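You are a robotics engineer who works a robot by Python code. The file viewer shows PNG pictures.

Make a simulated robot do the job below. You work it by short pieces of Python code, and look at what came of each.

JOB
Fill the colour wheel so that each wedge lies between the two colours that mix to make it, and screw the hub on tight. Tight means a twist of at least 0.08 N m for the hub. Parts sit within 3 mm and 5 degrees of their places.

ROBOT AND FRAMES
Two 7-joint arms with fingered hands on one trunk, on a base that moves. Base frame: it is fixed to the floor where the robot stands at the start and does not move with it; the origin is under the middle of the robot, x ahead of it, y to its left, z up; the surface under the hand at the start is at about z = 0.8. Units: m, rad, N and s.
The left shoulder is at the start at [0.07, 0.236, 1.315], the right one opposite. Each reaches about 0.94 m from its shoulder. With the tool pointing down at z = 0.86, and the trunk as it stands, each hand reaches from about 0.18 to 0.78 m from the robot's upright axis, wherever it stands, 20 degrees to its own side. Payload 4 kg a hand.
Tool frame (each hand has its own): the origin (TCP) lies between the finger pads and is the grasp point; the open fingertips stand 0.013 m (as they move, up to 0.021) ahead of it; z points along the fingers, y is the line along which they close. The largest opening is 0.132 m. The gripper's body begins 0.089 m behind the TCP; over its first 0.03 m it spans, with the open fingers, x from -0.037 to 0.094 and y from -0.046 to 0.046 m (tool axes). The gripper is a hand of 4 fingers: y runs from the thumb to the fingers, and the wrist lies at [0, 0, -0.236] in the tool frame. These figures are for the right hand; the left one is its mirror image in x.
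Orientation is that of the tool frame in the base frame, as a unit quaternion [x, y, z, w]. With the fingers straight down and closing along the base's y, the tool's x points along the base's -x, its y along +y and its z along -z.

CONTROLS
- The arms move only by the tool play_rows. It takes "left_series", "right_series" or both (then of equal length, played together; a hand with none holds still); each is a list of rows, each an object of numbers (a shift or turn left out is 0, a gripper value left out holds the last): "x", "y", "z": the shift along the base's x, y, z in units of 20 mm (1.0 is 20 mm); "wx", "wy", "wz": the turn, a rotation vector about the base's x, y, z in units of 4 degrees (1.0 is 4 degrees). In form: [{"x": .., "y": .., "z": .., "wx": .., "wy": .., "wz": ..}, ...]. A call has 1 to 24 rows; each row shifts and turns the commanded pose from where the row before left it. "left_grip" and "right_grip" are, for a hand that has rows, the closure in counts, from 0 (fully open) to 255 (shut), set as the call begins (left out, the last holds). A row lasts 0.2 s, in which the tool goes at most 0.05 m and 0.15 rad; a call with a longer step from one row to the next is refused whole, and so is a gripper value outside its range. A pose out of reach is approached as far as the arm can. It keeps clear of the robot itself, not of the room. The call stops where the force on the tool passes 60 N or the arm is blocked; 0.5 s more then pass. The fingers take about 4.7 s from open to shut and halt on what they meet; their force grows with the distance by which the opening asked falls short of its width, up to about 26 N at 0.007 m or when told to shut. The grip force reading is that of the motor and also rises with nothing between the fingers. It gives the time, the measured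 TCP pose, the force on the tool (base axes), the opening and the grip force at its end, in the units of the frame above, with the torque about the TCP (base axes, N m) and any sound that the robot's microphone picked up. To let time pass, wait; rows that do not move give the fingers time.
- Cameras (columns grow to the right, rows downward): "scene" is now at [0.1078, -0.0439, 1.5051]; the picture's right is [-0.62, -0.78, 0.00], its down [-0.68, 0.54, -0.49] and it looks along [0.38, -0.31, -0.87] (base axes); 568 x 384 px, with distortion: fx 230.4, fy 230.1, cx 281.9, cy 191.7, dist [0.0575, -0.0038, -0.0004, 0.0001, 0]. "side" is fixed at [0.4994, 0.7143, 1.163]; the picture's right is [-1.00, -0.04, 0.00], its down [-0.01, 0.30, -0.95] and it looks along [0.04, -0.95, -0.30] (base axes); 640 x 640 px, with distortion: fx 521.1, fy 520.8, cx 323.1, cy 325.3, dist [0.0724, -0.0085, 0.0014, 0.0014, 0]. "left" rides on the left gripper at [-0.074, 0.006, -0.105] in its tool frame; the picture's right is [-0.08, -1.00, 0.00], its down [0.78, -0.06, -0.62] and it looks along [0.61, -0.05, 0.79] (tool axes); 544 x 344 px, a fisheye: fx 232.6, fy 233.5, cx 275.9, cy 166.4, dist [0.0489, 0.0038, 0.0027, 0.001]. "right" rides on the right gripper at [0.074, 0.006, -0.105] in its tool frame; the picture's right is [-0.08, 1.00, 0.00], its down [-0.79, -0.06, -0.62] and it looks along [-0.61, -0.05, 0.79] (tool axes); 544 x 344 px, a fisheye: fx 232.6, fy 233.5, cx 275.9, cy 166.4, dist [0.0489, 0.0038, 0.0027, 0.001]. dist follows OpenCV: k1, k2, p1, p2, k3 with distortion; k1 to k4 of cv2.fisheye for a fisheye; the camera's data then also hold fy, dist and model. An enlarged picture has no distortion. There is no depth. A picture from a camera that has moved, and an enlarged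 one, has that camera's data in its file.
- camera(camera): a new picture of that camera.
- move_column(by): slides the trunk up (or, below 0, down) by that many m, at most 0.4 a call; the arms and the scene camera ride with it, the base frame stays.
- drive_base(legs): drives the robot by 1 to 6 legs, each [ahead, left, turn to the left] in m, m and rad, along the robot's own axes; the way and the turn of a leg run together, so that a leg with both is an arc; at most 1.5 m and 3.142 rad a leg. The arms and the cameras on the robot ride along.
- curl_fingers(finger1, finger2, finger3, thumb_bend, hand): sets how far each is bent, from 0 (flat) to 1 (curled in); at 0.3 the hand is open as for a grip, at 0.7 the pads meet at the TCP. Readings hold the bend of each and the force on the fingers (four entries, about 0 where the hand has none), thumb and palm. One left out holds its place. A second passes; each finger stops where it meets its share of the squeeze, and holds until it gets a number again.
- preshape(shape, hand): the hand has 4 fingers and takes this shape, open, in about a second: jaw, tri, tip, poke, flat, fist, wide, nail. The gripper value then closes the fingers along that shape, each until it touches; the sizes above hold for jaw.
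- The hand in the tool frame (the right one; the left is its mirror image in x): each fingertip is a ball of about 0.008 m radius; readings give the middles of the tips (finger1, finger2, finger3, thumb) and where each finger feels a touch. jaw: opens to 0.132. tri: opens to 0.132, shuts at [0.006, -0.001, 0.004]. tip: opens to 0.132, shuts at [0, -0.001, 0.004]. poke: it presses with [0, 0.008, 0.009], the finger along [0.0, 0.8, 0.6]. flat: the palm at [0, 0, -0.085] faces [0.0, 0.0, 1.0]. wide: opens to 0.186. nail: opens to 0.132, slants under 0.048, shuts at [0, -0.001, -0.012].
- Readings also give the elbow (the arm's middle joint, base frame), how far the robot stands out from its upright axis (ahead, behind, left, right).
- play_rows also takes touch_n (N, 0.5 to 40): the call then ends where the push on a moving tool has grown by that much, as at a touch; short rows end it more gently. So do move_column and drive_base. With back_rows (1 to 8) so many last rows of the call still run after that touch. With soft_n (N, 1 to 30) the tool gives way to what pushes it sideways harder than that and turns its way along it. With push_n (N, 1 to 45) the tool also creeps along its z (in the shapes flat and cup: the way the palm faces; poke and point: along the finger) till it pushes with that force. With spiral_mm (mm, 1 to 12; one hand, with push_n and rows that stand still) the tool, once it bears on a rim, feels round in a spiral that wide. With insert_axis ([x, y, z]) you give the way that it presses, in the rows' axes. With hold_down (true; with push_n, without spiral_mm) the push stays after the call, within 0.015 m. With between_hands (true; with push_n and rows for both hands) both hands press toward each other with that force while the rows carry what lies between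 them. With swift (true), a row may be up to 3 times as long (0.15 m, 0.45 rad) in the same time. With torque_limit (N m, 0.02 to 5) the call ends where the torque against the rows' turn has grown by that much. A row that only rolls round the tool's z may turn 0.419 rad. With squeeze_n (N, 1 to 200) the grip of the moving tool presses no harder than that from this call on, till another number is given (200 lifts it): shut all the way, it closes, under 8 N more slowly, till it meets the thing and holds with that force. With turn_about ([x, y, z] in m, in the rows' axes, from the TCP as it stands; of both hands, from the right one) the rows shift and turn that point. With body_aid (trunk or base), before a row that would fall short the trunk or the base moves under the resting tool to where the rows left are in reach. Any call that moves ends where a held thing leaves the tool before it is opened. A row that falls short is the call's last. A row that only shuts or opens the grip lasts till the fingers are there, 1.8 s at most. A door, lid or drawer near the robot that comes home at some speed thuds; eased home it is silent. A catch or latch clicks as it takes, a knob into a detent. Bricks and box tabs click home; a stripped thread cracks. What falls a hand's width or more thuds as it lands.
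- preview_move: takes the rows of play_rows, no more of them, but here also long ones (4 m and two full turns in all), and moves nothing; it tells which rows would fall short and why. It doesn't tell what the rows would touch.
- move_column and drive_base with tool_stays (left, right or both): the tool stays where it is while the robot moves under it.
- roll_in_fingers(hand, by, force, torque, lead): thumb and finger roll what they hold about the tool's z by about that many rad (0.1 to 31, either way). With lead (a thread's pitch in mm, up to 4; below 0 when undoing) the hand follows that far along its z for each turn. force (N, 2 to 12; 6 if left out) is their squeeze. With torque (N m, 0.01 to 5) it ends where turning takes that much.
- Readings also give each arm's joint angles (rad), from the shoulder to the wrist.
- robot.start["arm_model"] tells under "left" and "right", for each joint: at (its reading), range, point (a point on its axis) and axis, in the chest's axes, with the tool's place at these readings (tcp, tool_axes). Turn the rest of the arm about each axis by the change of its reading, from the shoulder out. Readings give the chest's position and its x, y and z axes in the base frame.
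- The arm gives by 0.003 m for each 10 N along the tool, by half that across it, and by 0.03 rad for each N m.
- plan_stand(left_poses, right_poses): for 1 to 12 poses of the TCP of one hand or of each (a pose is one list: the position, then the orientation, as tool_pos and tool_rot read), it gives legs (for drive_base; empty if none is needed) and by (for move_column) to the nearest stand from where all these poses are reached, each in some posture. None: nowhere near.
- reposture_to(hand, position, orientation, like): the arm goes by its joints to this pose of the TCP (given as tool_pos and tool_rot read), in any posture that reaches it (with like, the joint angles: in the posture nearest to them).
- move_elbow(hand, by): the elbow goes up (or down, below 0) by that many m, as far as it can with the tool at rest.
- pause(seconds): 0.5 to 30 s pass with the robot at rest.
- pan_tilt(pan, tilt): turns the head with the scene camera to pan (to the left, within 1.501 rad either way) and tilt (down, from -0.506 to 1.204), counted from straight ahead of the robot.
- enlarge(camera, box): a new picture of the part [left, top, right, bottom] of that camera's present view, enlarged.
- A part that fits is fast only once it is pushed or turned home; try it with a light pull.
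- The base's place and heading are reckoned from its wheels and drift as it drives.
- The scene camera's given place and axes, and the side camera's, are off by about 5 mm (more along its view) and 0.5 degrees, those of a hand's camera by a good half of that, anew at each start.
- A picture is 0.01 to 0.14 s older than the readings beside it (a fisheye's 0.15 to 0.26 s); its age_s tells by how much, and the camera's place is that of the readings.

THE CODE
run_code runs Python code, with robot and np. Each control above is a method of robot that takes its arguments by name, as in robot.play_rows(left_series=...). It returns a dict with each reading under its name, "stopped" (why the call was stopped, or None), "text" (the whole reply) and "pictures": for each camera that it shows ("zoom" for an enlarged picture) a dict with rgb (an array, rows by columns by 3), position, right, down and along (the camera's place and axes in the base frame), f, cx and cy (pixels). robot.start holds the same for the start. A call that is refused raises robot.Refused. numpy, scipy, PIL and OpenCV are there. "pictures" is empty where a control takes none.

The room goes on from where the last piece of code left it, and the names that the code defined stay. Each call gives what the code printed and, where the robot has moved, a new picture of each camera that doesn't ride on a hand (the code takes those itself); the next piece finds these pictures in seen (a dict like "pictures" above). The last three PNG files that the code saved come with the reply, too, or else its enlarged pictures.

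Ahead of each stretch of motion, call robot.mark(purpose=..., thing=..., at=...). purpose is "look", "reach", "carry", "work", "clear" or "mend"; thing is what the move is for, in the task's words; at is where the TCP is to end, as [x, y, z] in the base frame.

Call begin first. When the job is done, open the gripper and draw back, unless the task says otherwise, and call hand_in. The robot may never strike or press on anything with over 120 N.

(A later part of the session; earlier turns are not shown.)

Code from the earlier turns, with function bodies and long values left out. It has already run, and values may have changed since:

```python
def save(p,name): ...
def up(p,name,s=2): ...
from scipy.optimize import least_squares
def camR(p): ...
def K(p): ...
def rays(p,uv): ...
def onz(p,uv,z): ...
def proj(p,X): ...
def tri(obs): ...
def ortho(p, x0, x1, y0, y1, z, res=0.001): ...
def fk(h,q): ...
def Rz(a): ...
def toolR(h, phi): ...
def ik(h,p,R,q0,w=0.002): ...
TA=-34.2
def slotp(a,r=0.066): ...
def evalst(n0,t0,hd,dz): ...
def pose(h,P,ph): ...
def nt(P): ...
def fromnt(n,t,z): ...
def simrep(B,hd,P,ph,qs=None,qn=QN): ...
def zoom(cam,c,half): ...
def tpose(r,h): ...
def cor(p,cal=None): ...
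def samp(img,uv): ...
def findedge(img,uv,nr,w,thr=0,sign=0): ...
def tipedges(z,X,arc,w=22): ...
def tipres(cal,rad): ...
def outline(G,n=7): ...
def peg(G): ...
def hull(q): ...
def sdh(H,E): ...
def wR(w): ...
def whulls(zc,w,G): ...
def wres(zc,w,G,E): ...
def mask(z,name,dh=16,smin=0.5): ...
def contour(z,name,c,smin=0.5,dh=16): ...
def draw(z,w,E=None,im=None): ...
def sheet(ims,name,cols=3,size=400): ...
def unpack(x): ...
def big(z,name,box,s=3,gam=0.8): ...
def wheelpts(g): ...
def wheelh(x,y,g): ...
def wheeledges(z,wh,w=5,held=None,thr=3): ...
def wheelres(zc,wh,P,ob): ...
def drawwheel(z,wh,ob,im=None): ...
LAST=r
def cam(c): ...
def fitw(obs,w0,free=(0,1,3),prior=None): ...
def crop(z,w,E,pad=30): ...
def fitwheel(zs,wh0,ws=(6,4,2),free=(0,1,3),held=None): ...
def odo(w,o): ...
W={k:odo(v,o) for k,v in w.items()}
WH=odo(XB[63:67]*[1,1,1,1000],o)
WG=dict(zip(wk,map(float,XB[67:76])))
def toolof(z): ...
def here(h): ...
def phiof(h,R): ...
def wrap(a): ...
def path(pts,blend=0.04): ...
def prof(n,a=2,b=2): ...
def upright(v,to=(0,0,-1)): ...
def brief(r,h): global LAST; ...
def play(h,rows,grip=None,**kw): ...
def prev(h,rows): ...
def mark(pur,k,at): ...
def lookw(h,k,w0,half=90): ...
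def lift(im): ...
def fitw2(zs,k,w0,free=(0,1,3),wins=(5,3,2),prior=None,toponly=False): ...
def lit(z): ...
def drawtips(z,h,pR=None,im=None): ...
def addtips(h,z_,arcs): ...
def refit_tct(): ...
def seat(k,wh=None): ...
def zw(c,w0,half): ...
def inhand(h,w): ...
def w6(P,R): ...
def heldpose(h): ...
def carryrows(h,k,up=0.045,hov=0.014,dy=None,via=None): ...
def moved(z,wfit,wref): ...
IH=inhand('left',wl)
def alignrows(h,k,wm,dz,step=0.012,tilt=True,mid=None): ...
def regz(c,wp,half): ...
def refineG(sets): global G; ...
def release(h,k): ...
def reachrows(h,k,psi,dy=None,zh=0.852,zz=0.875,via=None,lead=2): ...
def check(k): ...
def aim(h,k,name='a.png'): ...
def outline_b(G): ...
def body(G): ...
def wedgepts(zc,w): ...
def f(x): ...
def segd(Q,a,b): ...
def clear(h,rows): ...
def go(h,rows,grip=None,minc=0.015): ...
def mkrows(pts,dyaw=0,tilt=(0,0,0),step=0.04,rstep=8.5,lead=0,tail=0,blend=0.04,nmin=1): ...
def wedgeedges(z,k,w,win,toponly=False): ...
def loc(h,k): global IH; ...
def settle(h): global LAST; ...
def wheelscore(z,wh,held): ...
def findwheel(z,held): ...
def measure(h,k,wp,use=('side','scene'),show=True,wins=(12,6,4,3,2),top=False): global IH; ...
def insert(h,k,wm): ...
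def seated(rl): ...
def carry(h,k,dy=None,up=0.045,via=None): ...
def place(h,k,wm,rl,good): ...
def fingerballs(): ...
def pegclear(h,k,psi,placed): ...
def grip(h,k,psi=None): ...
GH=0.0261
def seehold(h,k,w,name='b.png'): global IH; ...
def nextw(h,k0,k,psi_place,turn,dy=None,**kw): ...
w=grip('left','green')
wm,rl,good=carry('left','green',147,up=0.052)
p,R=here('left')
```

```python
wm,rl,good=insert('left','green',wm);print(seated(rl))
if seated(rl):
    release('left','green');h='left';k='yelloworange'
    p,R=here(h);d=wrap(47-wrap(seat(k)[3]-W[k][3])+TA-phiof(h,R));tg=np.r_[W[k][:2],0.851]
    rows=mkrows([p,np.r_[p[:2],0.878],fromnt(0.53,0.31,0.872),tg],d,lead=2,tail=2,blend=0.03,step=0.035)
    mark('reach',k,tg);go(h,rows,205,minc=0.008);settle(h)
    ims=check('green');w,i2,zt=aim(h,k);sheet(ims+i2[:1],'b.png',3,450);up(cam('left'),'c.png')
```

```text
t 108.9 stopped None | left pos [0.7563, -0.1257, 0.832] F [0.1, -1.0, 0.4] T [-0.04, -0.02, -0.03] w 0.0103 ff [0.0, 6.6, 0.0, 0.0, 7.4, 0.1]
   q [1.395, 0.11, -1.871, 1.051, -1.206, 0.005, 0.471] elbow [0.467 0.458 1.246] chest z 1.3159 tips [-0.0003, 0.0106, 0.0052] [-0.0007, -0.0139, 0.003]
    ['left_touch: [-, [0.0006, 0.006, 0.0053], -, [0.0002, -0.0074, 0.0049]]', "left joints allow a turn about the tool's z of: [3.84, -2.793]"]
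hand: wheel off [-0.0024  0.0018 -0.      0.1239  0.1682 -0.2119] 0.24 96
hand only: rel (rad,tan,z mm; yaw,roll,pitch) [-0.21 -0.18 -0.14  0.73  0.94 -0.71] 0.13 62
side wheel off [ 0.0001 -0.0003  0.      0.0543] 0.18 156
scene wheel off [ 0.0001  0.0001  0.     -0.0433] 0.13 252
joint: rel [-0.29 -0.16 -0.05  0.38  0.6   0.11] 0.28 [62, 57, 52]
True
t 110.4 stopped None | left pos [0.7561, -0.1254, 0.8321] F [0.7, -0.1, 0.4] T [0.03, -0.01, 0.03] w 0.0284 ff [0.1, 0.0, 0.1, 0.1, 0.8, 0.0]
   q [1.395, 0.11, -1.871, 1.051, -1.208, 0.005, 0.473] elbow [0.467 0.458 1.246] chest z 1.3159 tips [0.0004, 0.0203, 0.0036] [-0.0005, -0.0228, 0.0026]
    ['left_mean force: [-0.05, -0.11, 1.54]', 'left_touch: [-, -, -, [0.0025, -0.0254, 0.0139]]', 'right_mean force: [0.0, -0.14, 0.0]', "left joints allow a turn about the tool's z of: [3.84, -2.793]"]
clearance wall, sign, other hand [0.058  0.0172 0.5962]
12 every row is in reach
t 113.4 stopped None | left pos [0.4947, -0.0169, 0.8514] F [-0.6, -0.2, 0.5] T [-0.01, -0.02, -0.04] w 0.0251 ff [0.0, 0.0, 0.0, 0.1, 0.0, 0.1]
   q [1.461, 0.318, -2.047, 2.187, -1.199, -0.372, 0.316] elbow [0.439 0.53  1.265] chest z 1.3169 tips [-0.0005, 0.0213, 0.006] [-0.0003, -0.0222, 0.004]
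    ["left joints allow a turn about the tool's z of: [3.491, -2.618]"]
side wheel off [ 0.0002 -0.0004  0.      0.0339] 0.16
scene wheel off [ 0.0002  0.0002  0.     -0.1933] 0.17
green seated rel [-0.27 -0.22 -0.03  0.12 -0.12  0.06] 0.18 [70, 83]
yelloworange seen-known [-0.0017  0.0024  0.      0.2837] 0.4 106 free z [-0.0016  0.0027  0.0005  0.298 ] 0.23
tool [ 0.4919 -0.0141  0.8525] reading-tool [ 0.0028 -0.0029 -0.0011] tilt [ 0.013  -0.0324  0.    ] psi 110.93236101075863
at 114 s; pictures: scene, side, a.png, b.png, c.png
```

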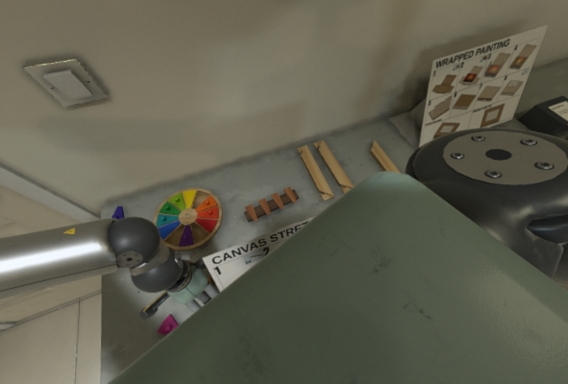

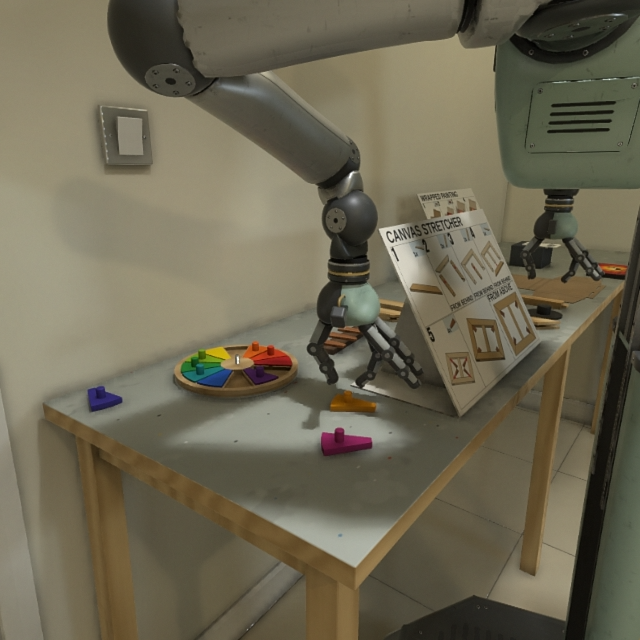

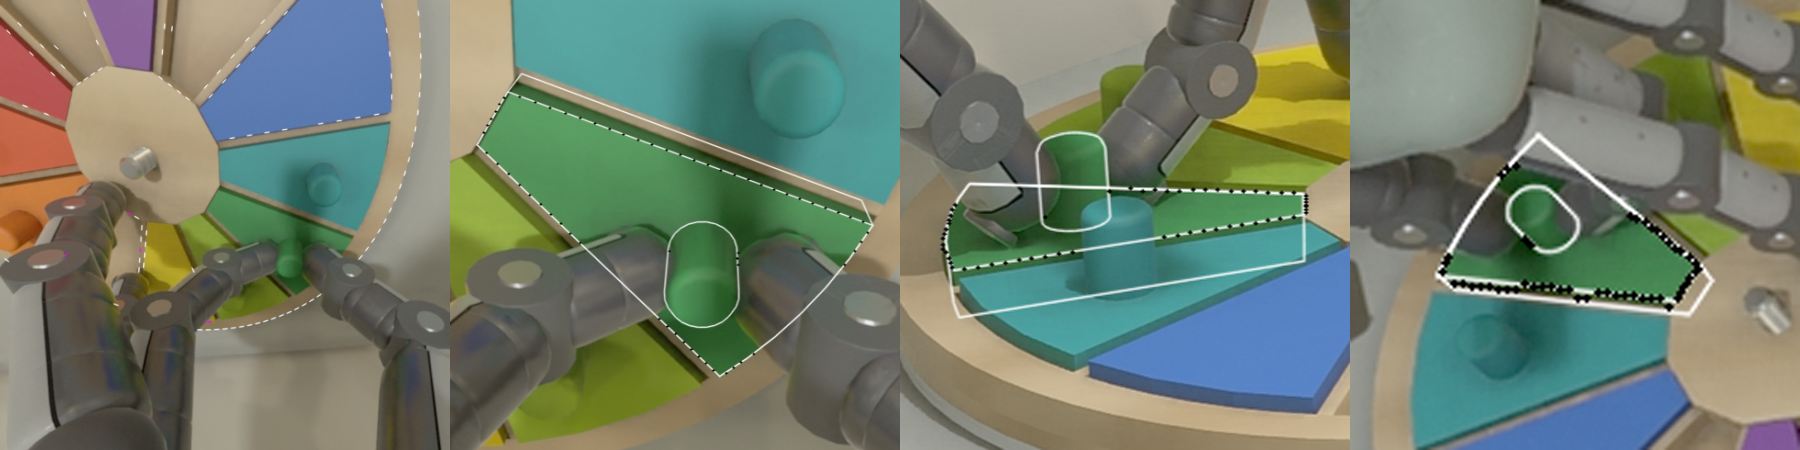

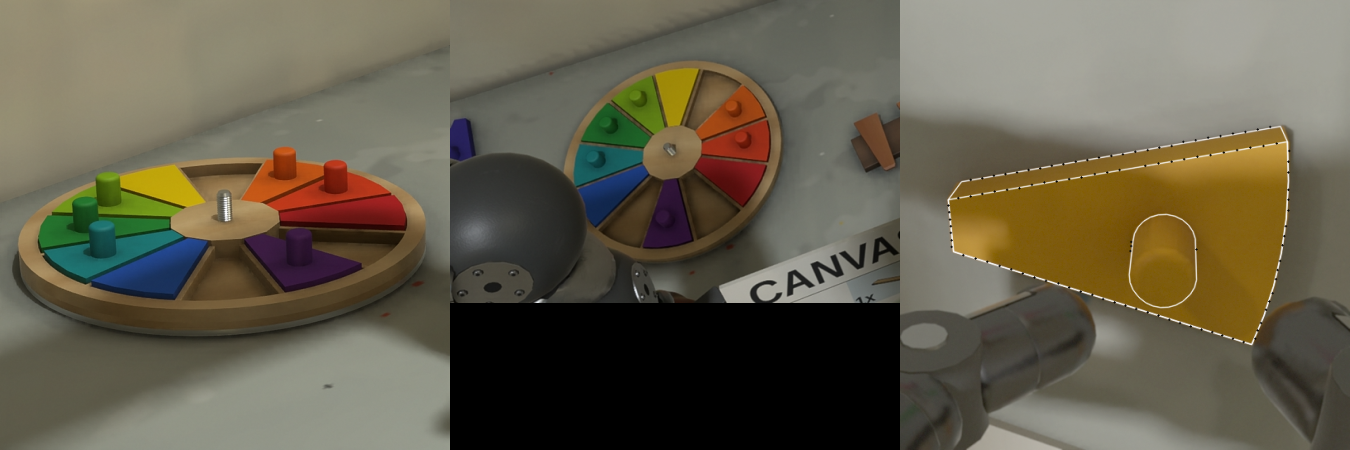

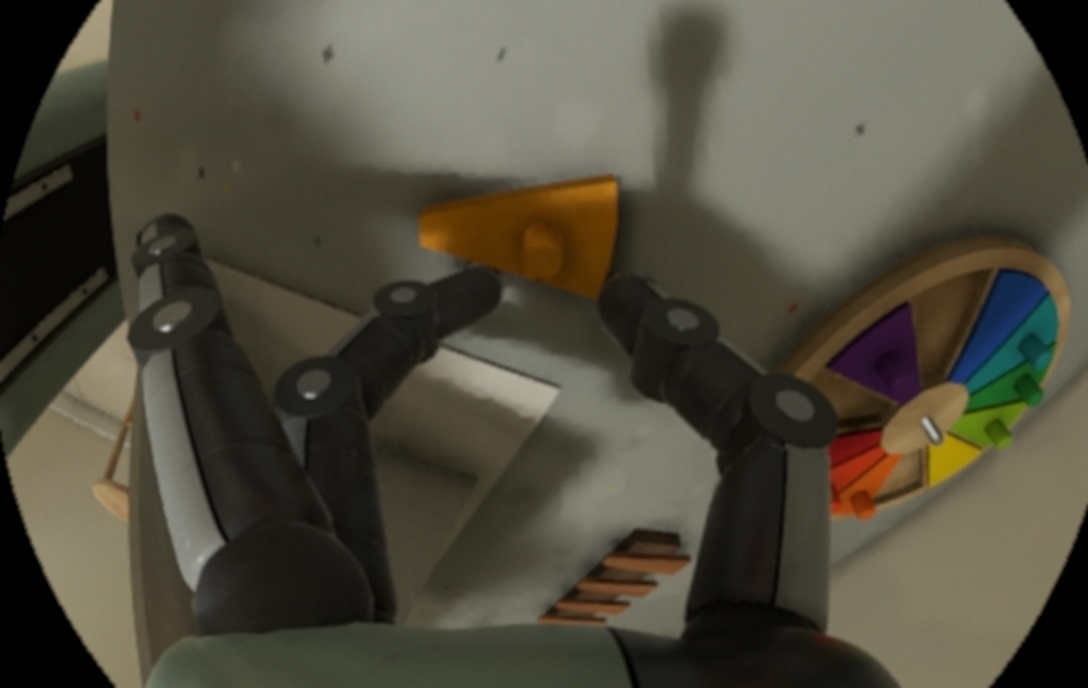

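```python
_=check('redorange')
def carry(h,k,dy=None,up=0.05,via=None,minc=0.015):
    rows,tg,d=carryrows(h,k,up=up,dy=dy,via=via,hov=0.015);print('turn',d);mark('carry',k,tg-[0,0,.015]);go(h,rows,minc=minc);settle(h);return measure(h,k,heldpose(h))
w=grip('left','yelloworange');seehold('left','yelloworange',w)
wm,rl,good=carry('left','yelloworange',up=0.05,minc=0.008);print(good)
p,R=here('left');print('stud in tool',R.T@(np.r_[WH[:2],0.835]-p),LAST['left_fingertips'])
```

```text
side wheel off [ 0.0002 -0.0004  0.      0.0358] 0.16
scene wheel off [ 0.0002  0.0002  0.     -0.176 ] 0.17
redorange seated rel [-0.14  0.52 -0.15  0.6   0.32  0.36] 0.19 [74, 81]
yelloworange seen-known [-0.0016  0.0026  0.0004  0.2911] 0.2 109
descend [ -2.9358   0.5332 -25.2655]
t 115.0 stopped None | left pos [0.4917, -0.0162, 0.8247] F [-0.2, -0.3, 0.5] T [0.01, 0.01, 0.0] w 0.0227 ff [0.0, 0.0, 0.0, 0.0, 0.0, 0.0]
   q [1.419, 0.304, -2.091, 2.133, -1.15, -0.414, 0.271] elbow [0.435 0.523 1.251] chest z 1.3169 tips [-0.0004, 0.019, 0.005] [-0.0003, -0.0222, 0.004]
    ["left joints allow a turn about the tool's z of: [3.491, -2.793]"]
t 116.5 stopped None | left pos [0.4919, -0.0162, 0.825] F [-0.5, 0.1, 0.2] T [0.01, -0.01, -0.02] w 0.0091 ff [0.0, 7.4, 0.1, 0.0, 8.0, 0.1]
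   q [1.419, 0.305, -2.091, 2.133, -1.15, -0.414, 0.272] elbow [0.435 0.523 1.251] chest z 1.3169 tips [0.0, 0.0113, 0.0051] [0.0006, -0.0146, 0.0036]
    ['left_mean force: [-0.12, 0.22, 0.14]', 'left_touch: [-, [-0.0009, 0.0046, 0.005], -, [-0.0012, -0.0079, 0.0035]]', 'right_mean force: [0.06, 0.13, 0.05]', "left joints allow a turn about the tool's z of: [3.491, -2.793]"]
held: moved [ 0.0006 -0.0001  0.0001 -0.8644 -0.6374  0.9263] 0.17 73 in hand [-0.    -0.001  0.026]
turn -63.156105740417274
clearance wall, sign, other hand [0.0286 0.0134 0.5954]
12 every row is in reach
t 119.4 stopped None | left pos [0.6999, -0.2146, 0.8489] F [0.1, -0.3, -0.1] T [-0.01, 0.01, -0.04] w 0.0091 ff [0.0, 7.4, 0.1, 0.1, 8.3, 0.0]
   q [1.548, -0.173, -2.182, 1.04, -1.025, 0.272, -1.312] elbow [0.491 0.37  1.295] chest z 1.3193 tips [0.0, 0.0113, 0.0051] [0.0006, -0.0146, 0.0036]
    ['left_touch: [-, [-0.0009, 0.0058, 0.0059], -, [-0.0015, -0.0082, 0.0039]]', "left joints allow a turn about the tool's z of: [1.92, -4.712]"]
hand: wheel off [-0.0003  0.0022 -0.0003 -0.0354 -0.1798 -0.1528] 0.15 82
hand only: rel (rad,tan,z mm; yaw,roll,pitch) [ 2.96 -1.57 15.67 -0.06 -0.74  0.93] 0.19 72
side wheel off [ 0.0001 -0.0004  0.     -0.0034] 0.17 173
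scene wheel off [0.0001 0.0002 0.     1.6201] 0.13 192
joint: rel [ 2.88 -1.85 15.18 -0.62 -1.16  2.16] 0.56 [73, 67, 63]
False
stud in tool [-0.0028  0.0722  0.0142] [[-0.0225, 0.0792, 0.004], [0.0, 0.0113, 0.0051], [0.0229, 0.0816, 0.0039], [0.0006, -0.0146, 0.0036]]
at 120 s; pictures: scene, side, c.png, b.png, a.png
```

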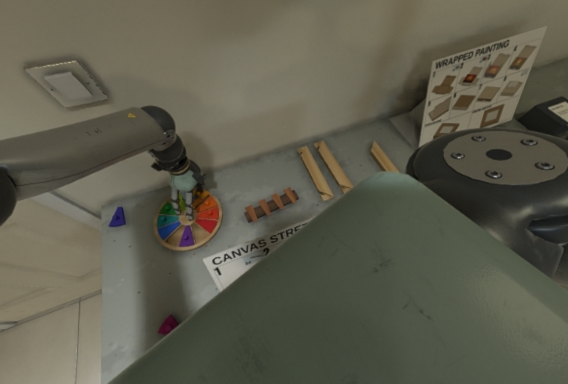

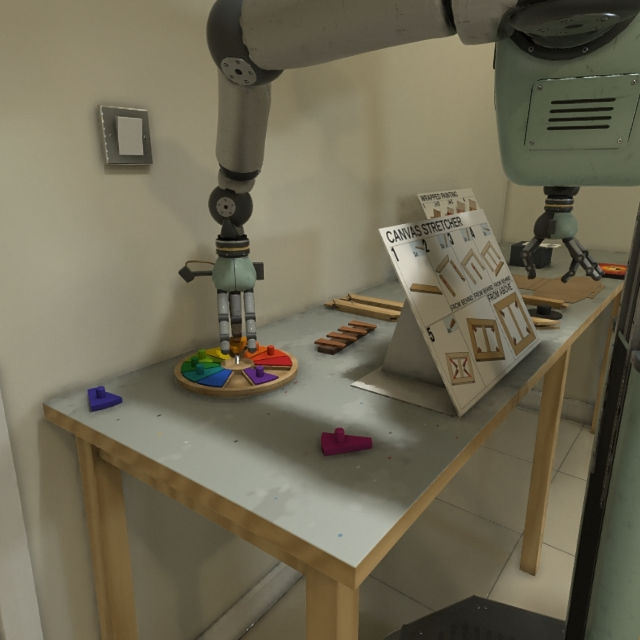

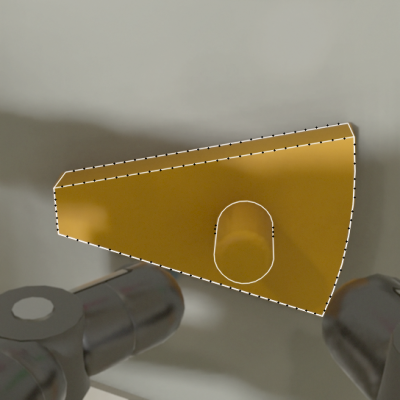

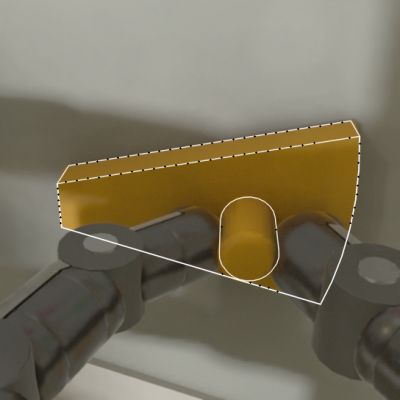

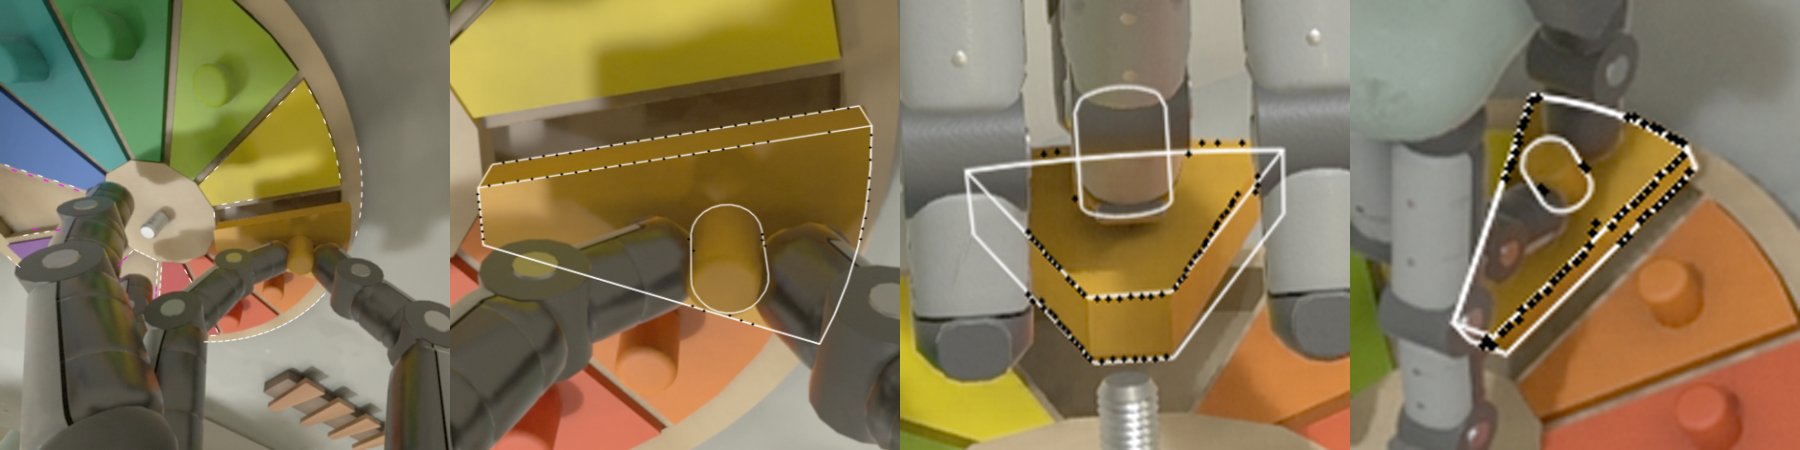

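```python
def fitwheel(zs,wh0,ws=(6,4,2),free=(0,1,3),held=None,rp=None):
    free=list(free);wh=np.array(wh0,float);sc=np.array([1,1,1,1000,1000,1000.])[:len(wh)];P=wheelpts(WG)[0];zc=[cor(z) for z in zs];ref=np.r_[WH,0,0][3:len(wh)]
    for w in ws:
        obs=[wheeledges(z,wh,w,held) for z in zs]
        def mk(x): v=wh.copy();v[free]=x*sc[free];return v
        s=least_squares(lambda x:np.concatenate([wheelres(z,mk(x),P,o) for z,o in zip(zc,obs)]+([np.tile((mk(x)[3:]-ref)/rp/3,9)] if rp else [])),(wh/sc)[free],loss='cauchy',f_scale=max(0.7,w/3),x_scale=0.001);wh=mk(s.x)
    return wh,obs,float(np.median(abs(s.fun[:sum(len(o[0]) for o in obs)])))
FIX={'side':np.array([0.0001,-0.00035,0,0]),'scene':np.array([0.0001,0.0002,0,-0.015])}
def measure(h,k,wp,use=('side','scene'),show=True,wins=(12,6,4,3,2),top=False):
    global IH
    zh=zw(h,wp,72);fc=cam(h);zwide=zoom(h,proj(cor(fc),(WH[:3]+2*wp[:3])/3)[0],150)
    pr=np.array([.001,.001,.0003,1,.5,.5])
    w1,ob,e1=fitw2([zh],k,wp,range(6),wins,prior=pr,toponly=top)
    wh,wo,e=findwheel(zwide,w1)
    wh,wo,e=fitwheel([zwide,zh],np.r_[wh,0,0],(3,2),range(6),held=w1,rp=0.1)
    print('hand: wheel off',wh-np.r_[WH,0,0],round(e,2),len(wo[0][0]));good=e<0.5 and e1<0.6
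    s=seat(k);rel=lambda w:np.r_[Rz(s[3]).T@(w[:3]-s[:3])*1000,wrap(w[3]-s[3]),w[4:]].round(2)
    M=wR(WH)@wR(wh).T;w2=w6(M@(w1[:3]-wh[:3])+WH[:3],M@wR(w1));print('hand only: rel (rad,tan,z mm; yaw,roll,pitch)',rel(w2),e1,len(ob[0][0]))
    zs=[moved(zh,wh,WH)];ims=[drawwheel(lit(zwide),wh,wo[0])]
    for c in use:
        z=zoom(c,proj(cor(cam(c)),(WH[:3]+wp[:3])/2)[0],54 if c=='side' else 47)
        try:
            v,o_,e=fitwheel([z],WH+FIX[c],(3,2),(0,1),held=w2);print(c,'wheel off',v-WH-FIX[c],round(e,2),len(o_[0][0]))
            if len(o_[0][0])>50 and e<0.7: zs.append(moved(z,v,WH))
        except Exception as ex: print(c,'no fit')
    w3,ob,e=fitw2(zs,k,w2,range(6),(4,3,2),prior=pr*3,toponly=top);print('joint: rel',rel(w3),e,[len(o[0]) for o in ob])
    if show: sheet(ims+[crop(lit(z),w3,o[1],60) for z,o in zip(zs,ob)],'a.png',4,450)
    good=bool(good and e<0.6 and np.abs(rel(w3)-rel(w2)).max()<1.2)
    if good: IH=inhand(h,w6(M.T@(w3[:3]-WH[:3])+wh[:3],M.T@wR(w3)))
    return w3,rel(w3),good
def check(k):
    zs=[];s=np.r_[seat(k),0,0]
    for c in('side','scene'):
        z=zoom(c,proj(cor(cam(c)),WH[:3])[0],68 if c=='side' else 47);v,o_,e=fitwheel([z],WH+FIX[c],(3,2),(0,1));zs.append(moved(z,v,WH))
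        if np.abs(v-WH-FIX[c]).max()>0.0003 or e>0.4: print(c,'wheel off',v-WH-FIX[c],round(e,2))
    w,ob,e=fitw2(zs,k,s,range(6),(3,2),prior=np.array([.003,.003,.003,3,3,3]),toponly=True)
    print(k,'seated rel',np.r_[Rz(s[3]).T@(w[:3]-s[:3])*1000,wrap(w[3]-s[3]),w[4:]].round(2),e,[len(o[0]) for o in ob])
    return [zs[0]['rgb'],zs[1]['rgb']]
wm,rl,good=measure('left','yelloworange',heldpose('left'));print(good)
```

```text
hand: wheel off [-0.0002  0.0022 -0.0001 -0.0506 -0.0004 -0.0208] 0.2 90
hand only: rel (rad,tan,z mm; yaw,roll,pitch) [ 2.9  -1.63 15.71 -0.04 -0.69  0.74] 0.17 73
side wheel off [ 0. -0.  0.  0.] 0.17 174
scene wheel off [-0.  0.  0. -0.] 0.12 198
joint: rel [ 3.04 -1.23 16.67  0.29 -0.88 -0.11] 0.29 [73, 67, 65]
True
at 120 s; pictures: a.png
```

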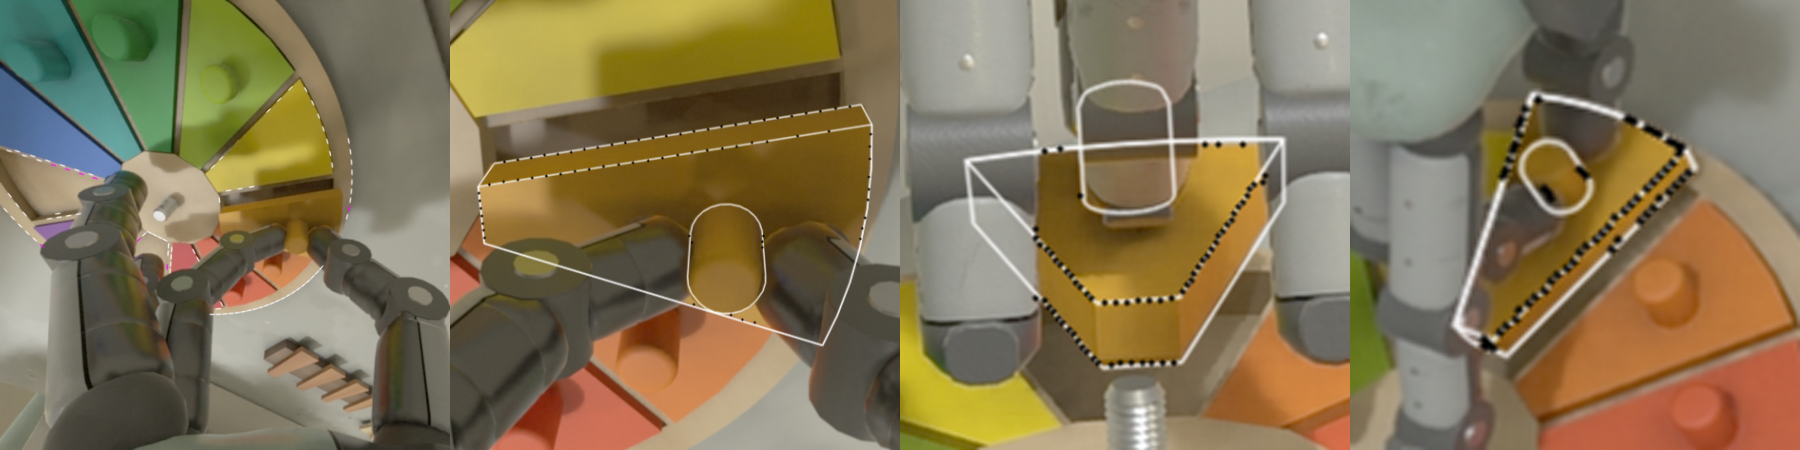

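```python
RP=0.07255
wm,rl,good=insert('left','yelloworange',wm);print(seated(rl))
if seated(rl): nextw('left','yelloworange','indigo',65,-32,zz=0.88)
```

```text
t 121.9 stopped stopped in row 7 (left hand): the force on the tool changed by as much as was asked; the commanded pose now lies on the row's line, as far along as the tool got | left pos [0.7012, -0.2116, 0.8319] F [0.6, -0.5, 0.6] T [0.0, -0.02, 0.0] w 0.0094 ff [0.1, 7.7, 0.1, 0.0, 8.7, 0.0]
   q [1.508, -0.171, -2.162, 1.007, -1.037, 0.243, -1.354] elbow [0.493 0.369 1.277] chest z 1.3169 tips [0.0, 0.0113, 0.0051] [-0.0006, -0.014, 0.0028]
    ['left_touch: [-, [-0.0017, 0.0055, 0.0055], -, [-0.0015, -0.0098, 0.0042]]', "left joints allow a turn about the tool's z of: [1.92, -4.712]", "stopped in row 7 (left hand): the force on the tool changed by as much as was asked; the commanded pose now lies on the row's line, as far along as the tool got"]
hand: wheel off [-0.0003  0.0013 -0.0003 -0.0704  0.0017 -0.0181] 0.25 67
hand only: rel (rad,tan,z mm; yaw,roll,pitch) [ 0.37  0.82 -0.14  0.12  0.15 -0.08] 0.15 45
side wheel off [0. 0. 0. 0.] 0.17 155
scene wheel off [ 0. -0.  0. -0.] 0.12 193
joint: rel [ 0.37  1.    0.1   0.14  0.33 -0.04] 0.14 [46, 40, 47]
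True
t 123.4 stopped None | left pos [0.7012, -0.2115, 0.832] F [0.5, -0.4, -0.4] T [0.0, 0.04, 0.01] w 0.0267 ff [0.0, 0.2, 0.0, 0.1, 0.1, 0.1]
   q [1.508, -0.171, -2.164, 1.005, -1.037, 0.243, -1.354] elbow [0.493 0.371 1.278] chest z 1.3169 tips [0.0001, 0.0185, 0.0048] [-0.0006, -0.0245, 0.003]
    ['left_mean force: [-0.02, 0.08, 0.41]', 'right_mean force: [0.06, -0.02, 0.03]', "left joints allow a turn about the tool's z of: [1.92, -4.712]"]
turn 50.21112027904326
clearance wall, sign, other hand [0.0218 0.207  0.6497]
10 every row is in reach
t 125.9 stopped None | left pos [0.8732, -0.0156, 0.8517] F [-0.7, -1.2, 0.4] T [-0.06, -0.01, 0.01] w 0.0262 ff [0.0, 0.0, 0.0, 0.0, 0.1, 0.1]
   q [1.487, 0.187, -2.094, 0.787, -1.121, 0.305, -1.047] elbow [0.462 0.488 1.269] chest z 1.3159 tips [0.0001, 0.0213, 0.0048] [-0.0002, -0.0232, 0.0025]
    ["left joints allow a turn about the tool's z of: [2.269, -4.538]"]
yelloworange seated rel [-0.68  1.09  0.54  0.13  0.75  0.04] 0.11 [69, 83]
indigo seen-known [-0.0003  0.0033  0.     -0.228 ] 0.21 97 free z [-0.0004  0.0032 -0.0004 -0.2258] 0.08
tool [ 0.8711 -0.0143  0.8524] reading-tool [ 0.0024 -0.0016 -0.0006] tilt [-0.2355  0.1376  0.    ] psi 97.46035132273134
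at 126 s; pictures: scene, side, a.png, b.png
```

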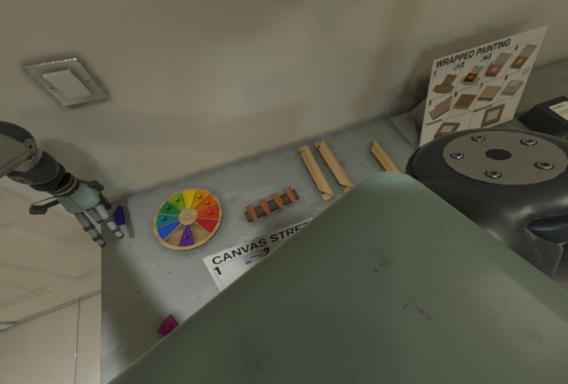

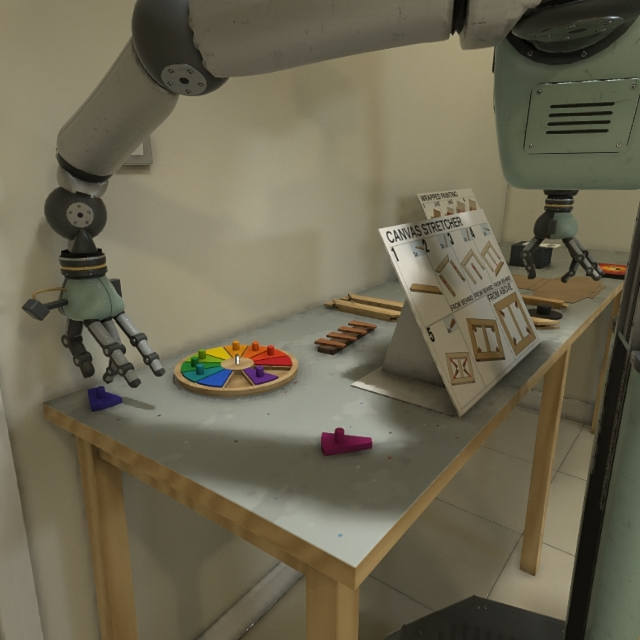

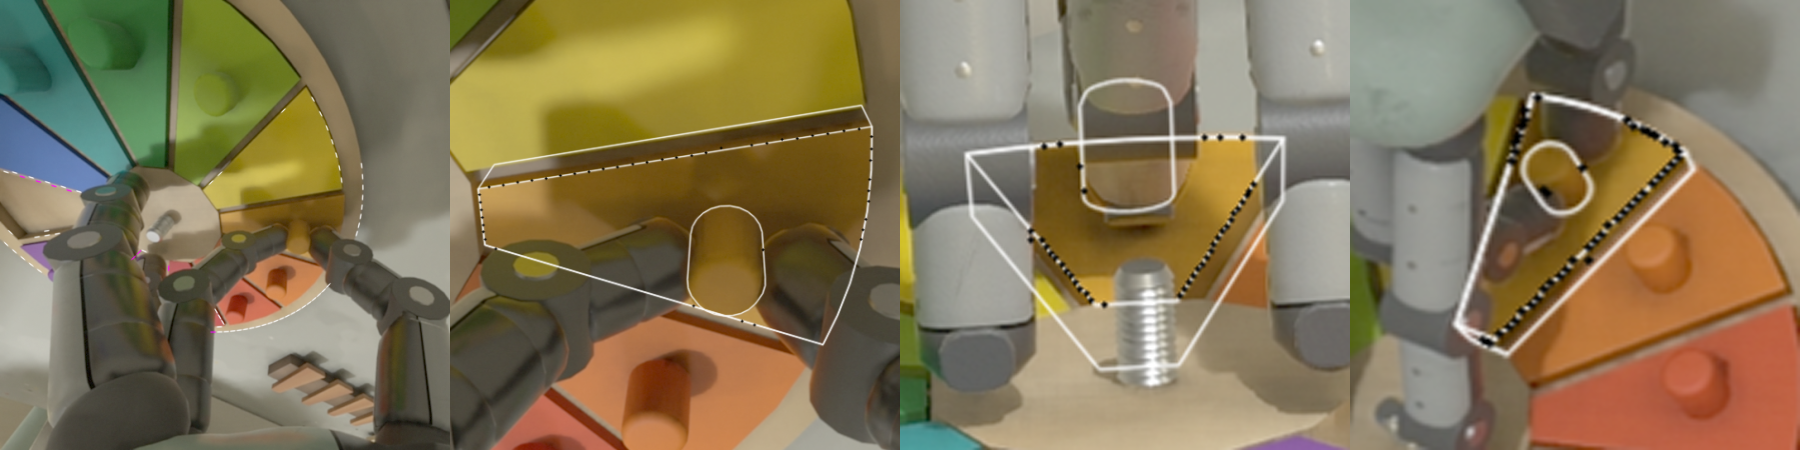

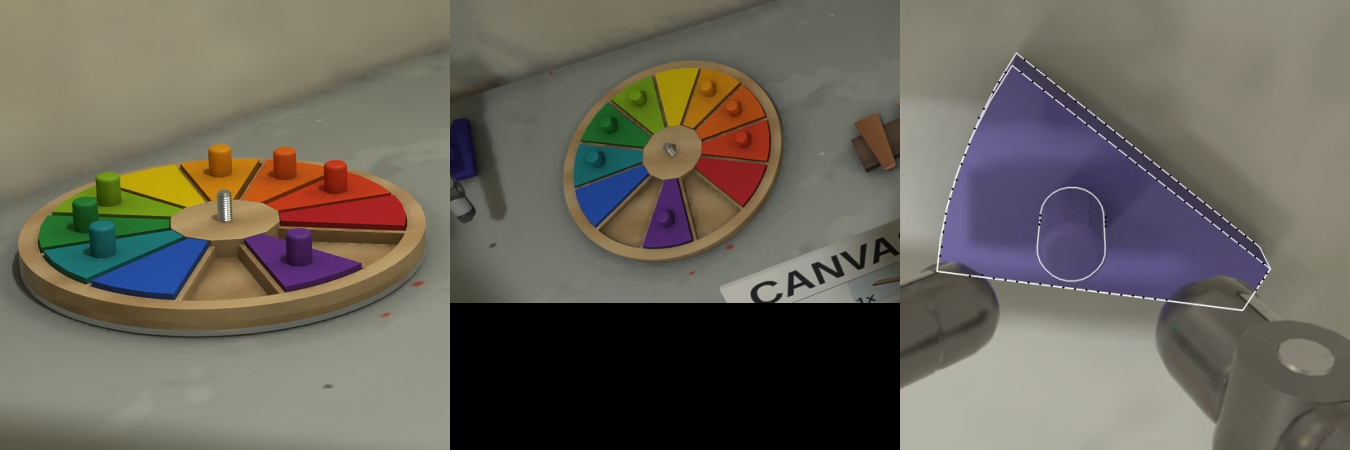

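```python
w=grip('left','indigo');seehold('left','indigo',w)
wm,rl,good=carry('left','indigo',up=0.05);print(good)
```

```text
indigo seen-known [-0.0004  0.0032 -0.0006 -0.2054] 0.09 97
descend [ -1.3145   1.3288 -26.1925]
t 127.5 stopped None | left pos [0.8705, -0.0134, 0.8244] F [-0.6, -0.5, -0.8] T [0.0, 0.01, -0.01] w 0.0238 ff [0.1, 0.0, 0.0, 0.0, 0.0, 0.0]
   q [1.435, 0.159, -2.115, 0.717, -1.084, 0.316, -1.065] elbow [0.464 0.481 1.253] chest z 1.3159 tips [-0.0004, 0.0191, 0.0046] [0.0001, -0.0209, 0.0032]
    ["left joints allow a turn about the tool's z of: [2.269, -4.712]"]
t 129.0 stopped None | left pos [0.8709, -0.0139, 0.8247] F [0.8, -0.2, 0.4] T [0.02, 0.01, -0.01] w 0.01 ff [0.0, 7.2, 0.0, 0.1, 7.1, 0.0]
   q [1.435, 0.157, -2.115, 0.716, -1.084, 0.316, -1.065] elbow [0.462 0.479 1.254] chest z 1.3159 tips [-0.0004, 0.0104, 0.0054] [0.0001, -0.0148, 0.0034]
    ['left_mean force: [0.09, 0.0, 0.12]', 'left_touch: [-, [-0.0007, 0.0043, 0.0054], -, [-0.0011, -0.0082, 0.003]]', 'right_mean force: [-0.14, 0.0, -0.07]', "left joints allow a turn about the tool's z of: [2.269, -4.712]"]
held: moved [ 0.0007 -0.0006 -0.0001  0.7649  1.1534  3.8687] 0.15 68 in hand [ 0.0002 -0.0013  0.0262]
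turn -32.96612270441619
clearance wall, sign, other hand [0.0229 0.1747 0.6929]
10 every row is in reach
t 131.5 stopped None | left pos [0.6692, -0.0704, 0.8476] F [-0.7, 0.1, 0.4] T [0.0, -0.01, 0.0] w 0.0096 ff [0.0, 7.1, 0.0, 0.1, 7.2, 0.0]
   q [1.553, 0.284, -2.061, 1.634, -1.082, -0.047, -0.977] elbow [0.448 0.519 1.298] chest z 1.3179 tips [-0.0004, 0.0104, 0.0054] [0.0001, -0.0148, 0.0034]
    ['left_touch: [-, [-0.0007, 0.0057, 0.0055], -, [0.0, -0.0069, 0.0036]]', "left joints allow a turn about the tool's z of: [2.269, -4.014]"]
hand: wheel off [ 0.0002  0.002   0.0008  0.0355  0.0549 -0.0269] 0.25 149
hand only: rel (rad,tan,z mm; yaw,roll,pitch) [-1.5   0.41 15.01 -0.31  1.15  4.86] 0.29 67
side wheel off [ 0.0001 -0.      0.      0.    ] 0.12 107
scene wheel off [ 0.0001  0.0001  0.     -0.    ] 0.1 172
joint: rel [-0.58 -0.16 15.89 -1.83 -0.11  0.28] 0.27 [59, 52, 70]
False
at 132 s; pictures: scene, side, c.png, b.png, a.png
```

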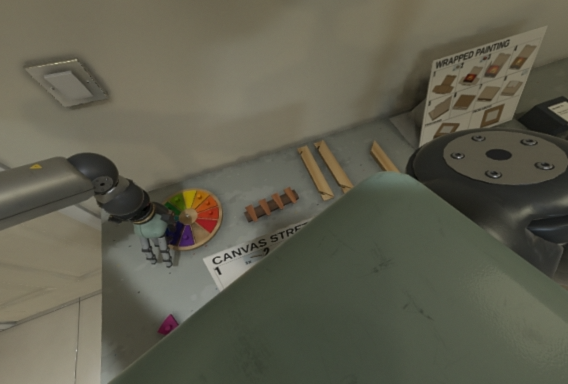

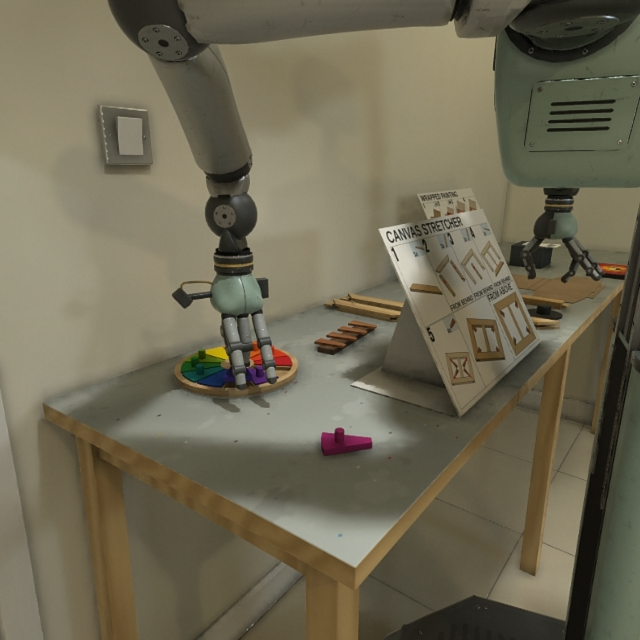

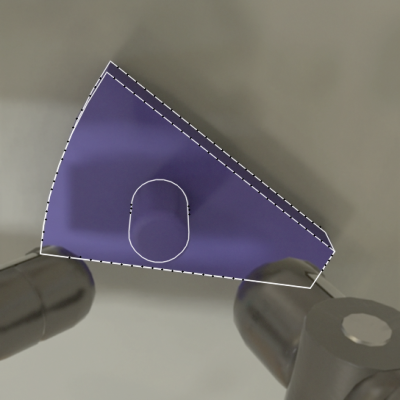

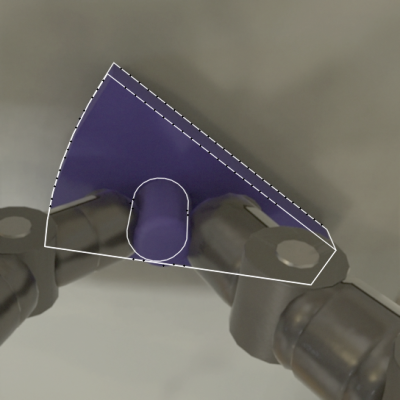

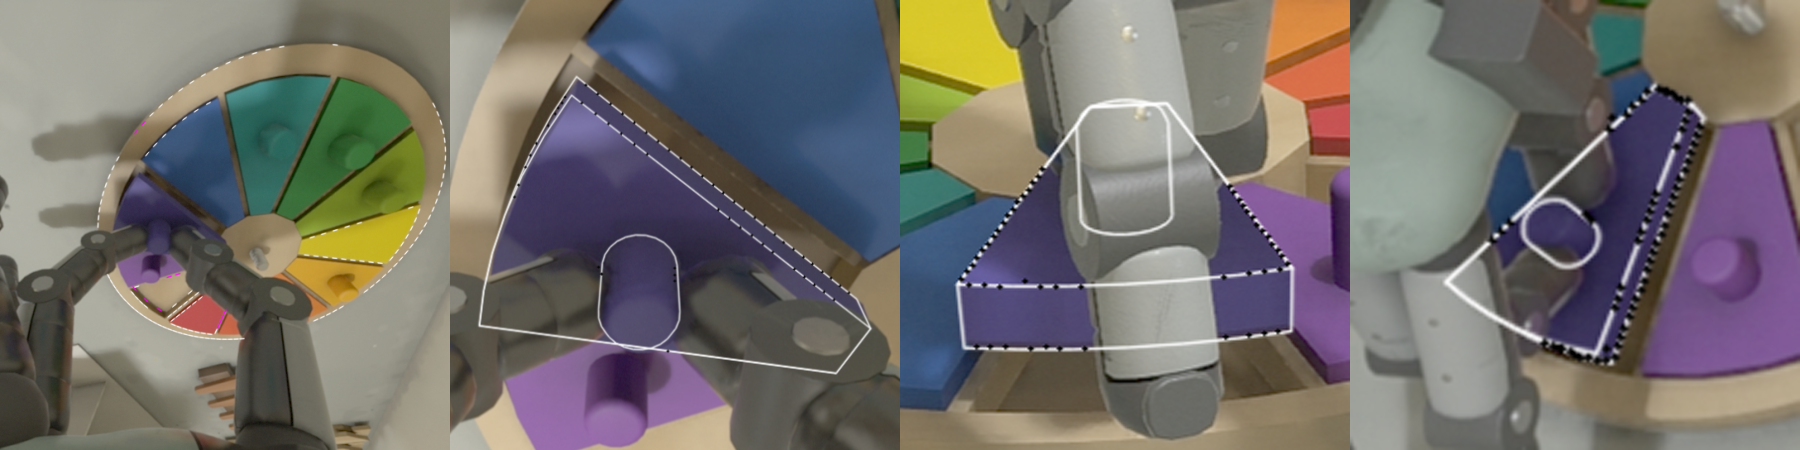

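```python
wp=wm+np.r_[0.0002,0.002,0.0008,0,0,0];IH=inhand('left',wp)
wm2,rl2,good=measure('left','indigo',wp,wins=(3,2));print(good)
assert np.abs(rl2-rl).max()<0.6
wm,rl,good=insert('left','indigo',wm2);print(seated(rl))
if seated(rl): nextw('left','indigo','magenta',122,157,zz=0.88)
```

```text
hand: wheel off [ 0.0001  0.002   0.0008  0.0177  0.0342 -0.0153] 0.23 137
hand only: rel (rad,tan,z mm; yaw,roll,pitch) [-1.49  0.56 14.47 -0.33  0.95  4.8 ] 0.26 66
side wheel off [ 0.0001 -0.      0.      0.    ] 0.12 106
scene wheel off [ 0.0001  0.0001  0.     -0.    ] 0.1 172
joint: rel [-0.6  -0.16 15.88 -1.82 -0.16  0.25] 0.25 [61, 52, 68]
False
t 133.6 stopped None | left pos [0.6706, -0.0701, 0.8324] F [0.5, -0.6, 1.7] T [0.0, -0.01, 0.01] w 0.0096 ff [0.1, 7.4, 0.0, 0.0, 7.7, 0.0]
   q [1.52, 0.278, -2.068, 1.602, -1.066, -0.065, -0.965] elbow [0.449 0.519 1.289] chest z 1.3179 tips [-0.0004, 0.0104, 0.0054] [-0.0001, -0.0129, 0.0024]
    ['left_touch: [-, [-0.0011, 0.006, 0.005], -, [-0.0007, -0.0082, 0.0039]]', "left joints allow a turn about the tool's z of: [2.269, -4.014]"]
hand: wheel off [-0.0008  0.001  -0.0002 -0.0671  0.0734 -0.0488] 0.25 128
hand only: rel (rad,tan,z mm; yaw,roll,pitch) [ 0.44 -0.25  0.88  0.28  1.27  0.15] 0.2 31
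side wheel off [ 0.0001 -0.      0.      0.    ] 0.09 91
scene wheel off [ 0.0001 -0.      0.     -0.    ] 0.12 173
joint: rel [ 0.31 -0.35  0.23  0.09 -0.18 -0.03] 0.23 [30, 35, 52]
True
t 135.1 stopped None | left pos [0.6691, -0.0712, 0.8319] F [-1.0, 1.1, 3.1] T [-0.01, 0.01, -0.05] w 0.0279 ff [0.0, 2.2, 0.0, 0.0, 1.0, 0.0]
   q [1.52, 0.279, -2.068, 1.602, -1.065, -0.065, -0.965] elbow [0.449 0.519 1.289] chest z 1.3177 tips [0.0004, 0.0209, 0.0043] [0.0001, -0.0243, 0.0027]
    ['left_mean force: [-0.13, 0.25, 2.4]', 'left_touch: [-, [0.0015, 0.0195, 0.0143], -, [0.0025, -0.0278, 0.0138]]', 'right_mean force: [-0.08, -0.05, 0.26]', "left joints allow a turn about the tool's z of: [2.269, -4.014]"]
turn -101.51904776223263
clearance wall, sign, other hand [0.159  0.1129 0.6863]
16 every row is in reach
t 138.8 stopped None | left pos [0.5036, 0.0999, 0.8511] F [0.1, 0.2, 0.7] T [0.02, -0.01, -0.01] w 0.0251 ff [0.1, 0.0, 0.1, 0.1, 0.0, 0.1]
   q [1.497, 0.689, -2.194, 2.377, -1.112, -0.511, -2.471] elbow [0.355 0.624 1.279] chest z 1.3191 tips [0.0004, 0.0209, 0.0043] [-0.0008, -0.0223, 0.0041]
    ["left joints allow a turn about the tool's z of: [0.524, -5.411]"]
indigo seated rel [-0.1  -0.44  0.08  0.24 -0.22 -0.1 ] 0.16 [72, 80]
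magenta seen-known [ 0.0001 -0.0011  0.      0.0295] 0.43 80 free z [ 0.     -0.0007 -0.001   0.0512] 0.14
tool [0.5028 0.0984 0.8521] reading-tool [ 0.001   0.0013 -0.0009] tilt [ 0.0619 -0.0926  0.    ] psi 324.58171919035635
at 139 s; pictures: scene, side, a.png, b.png
```

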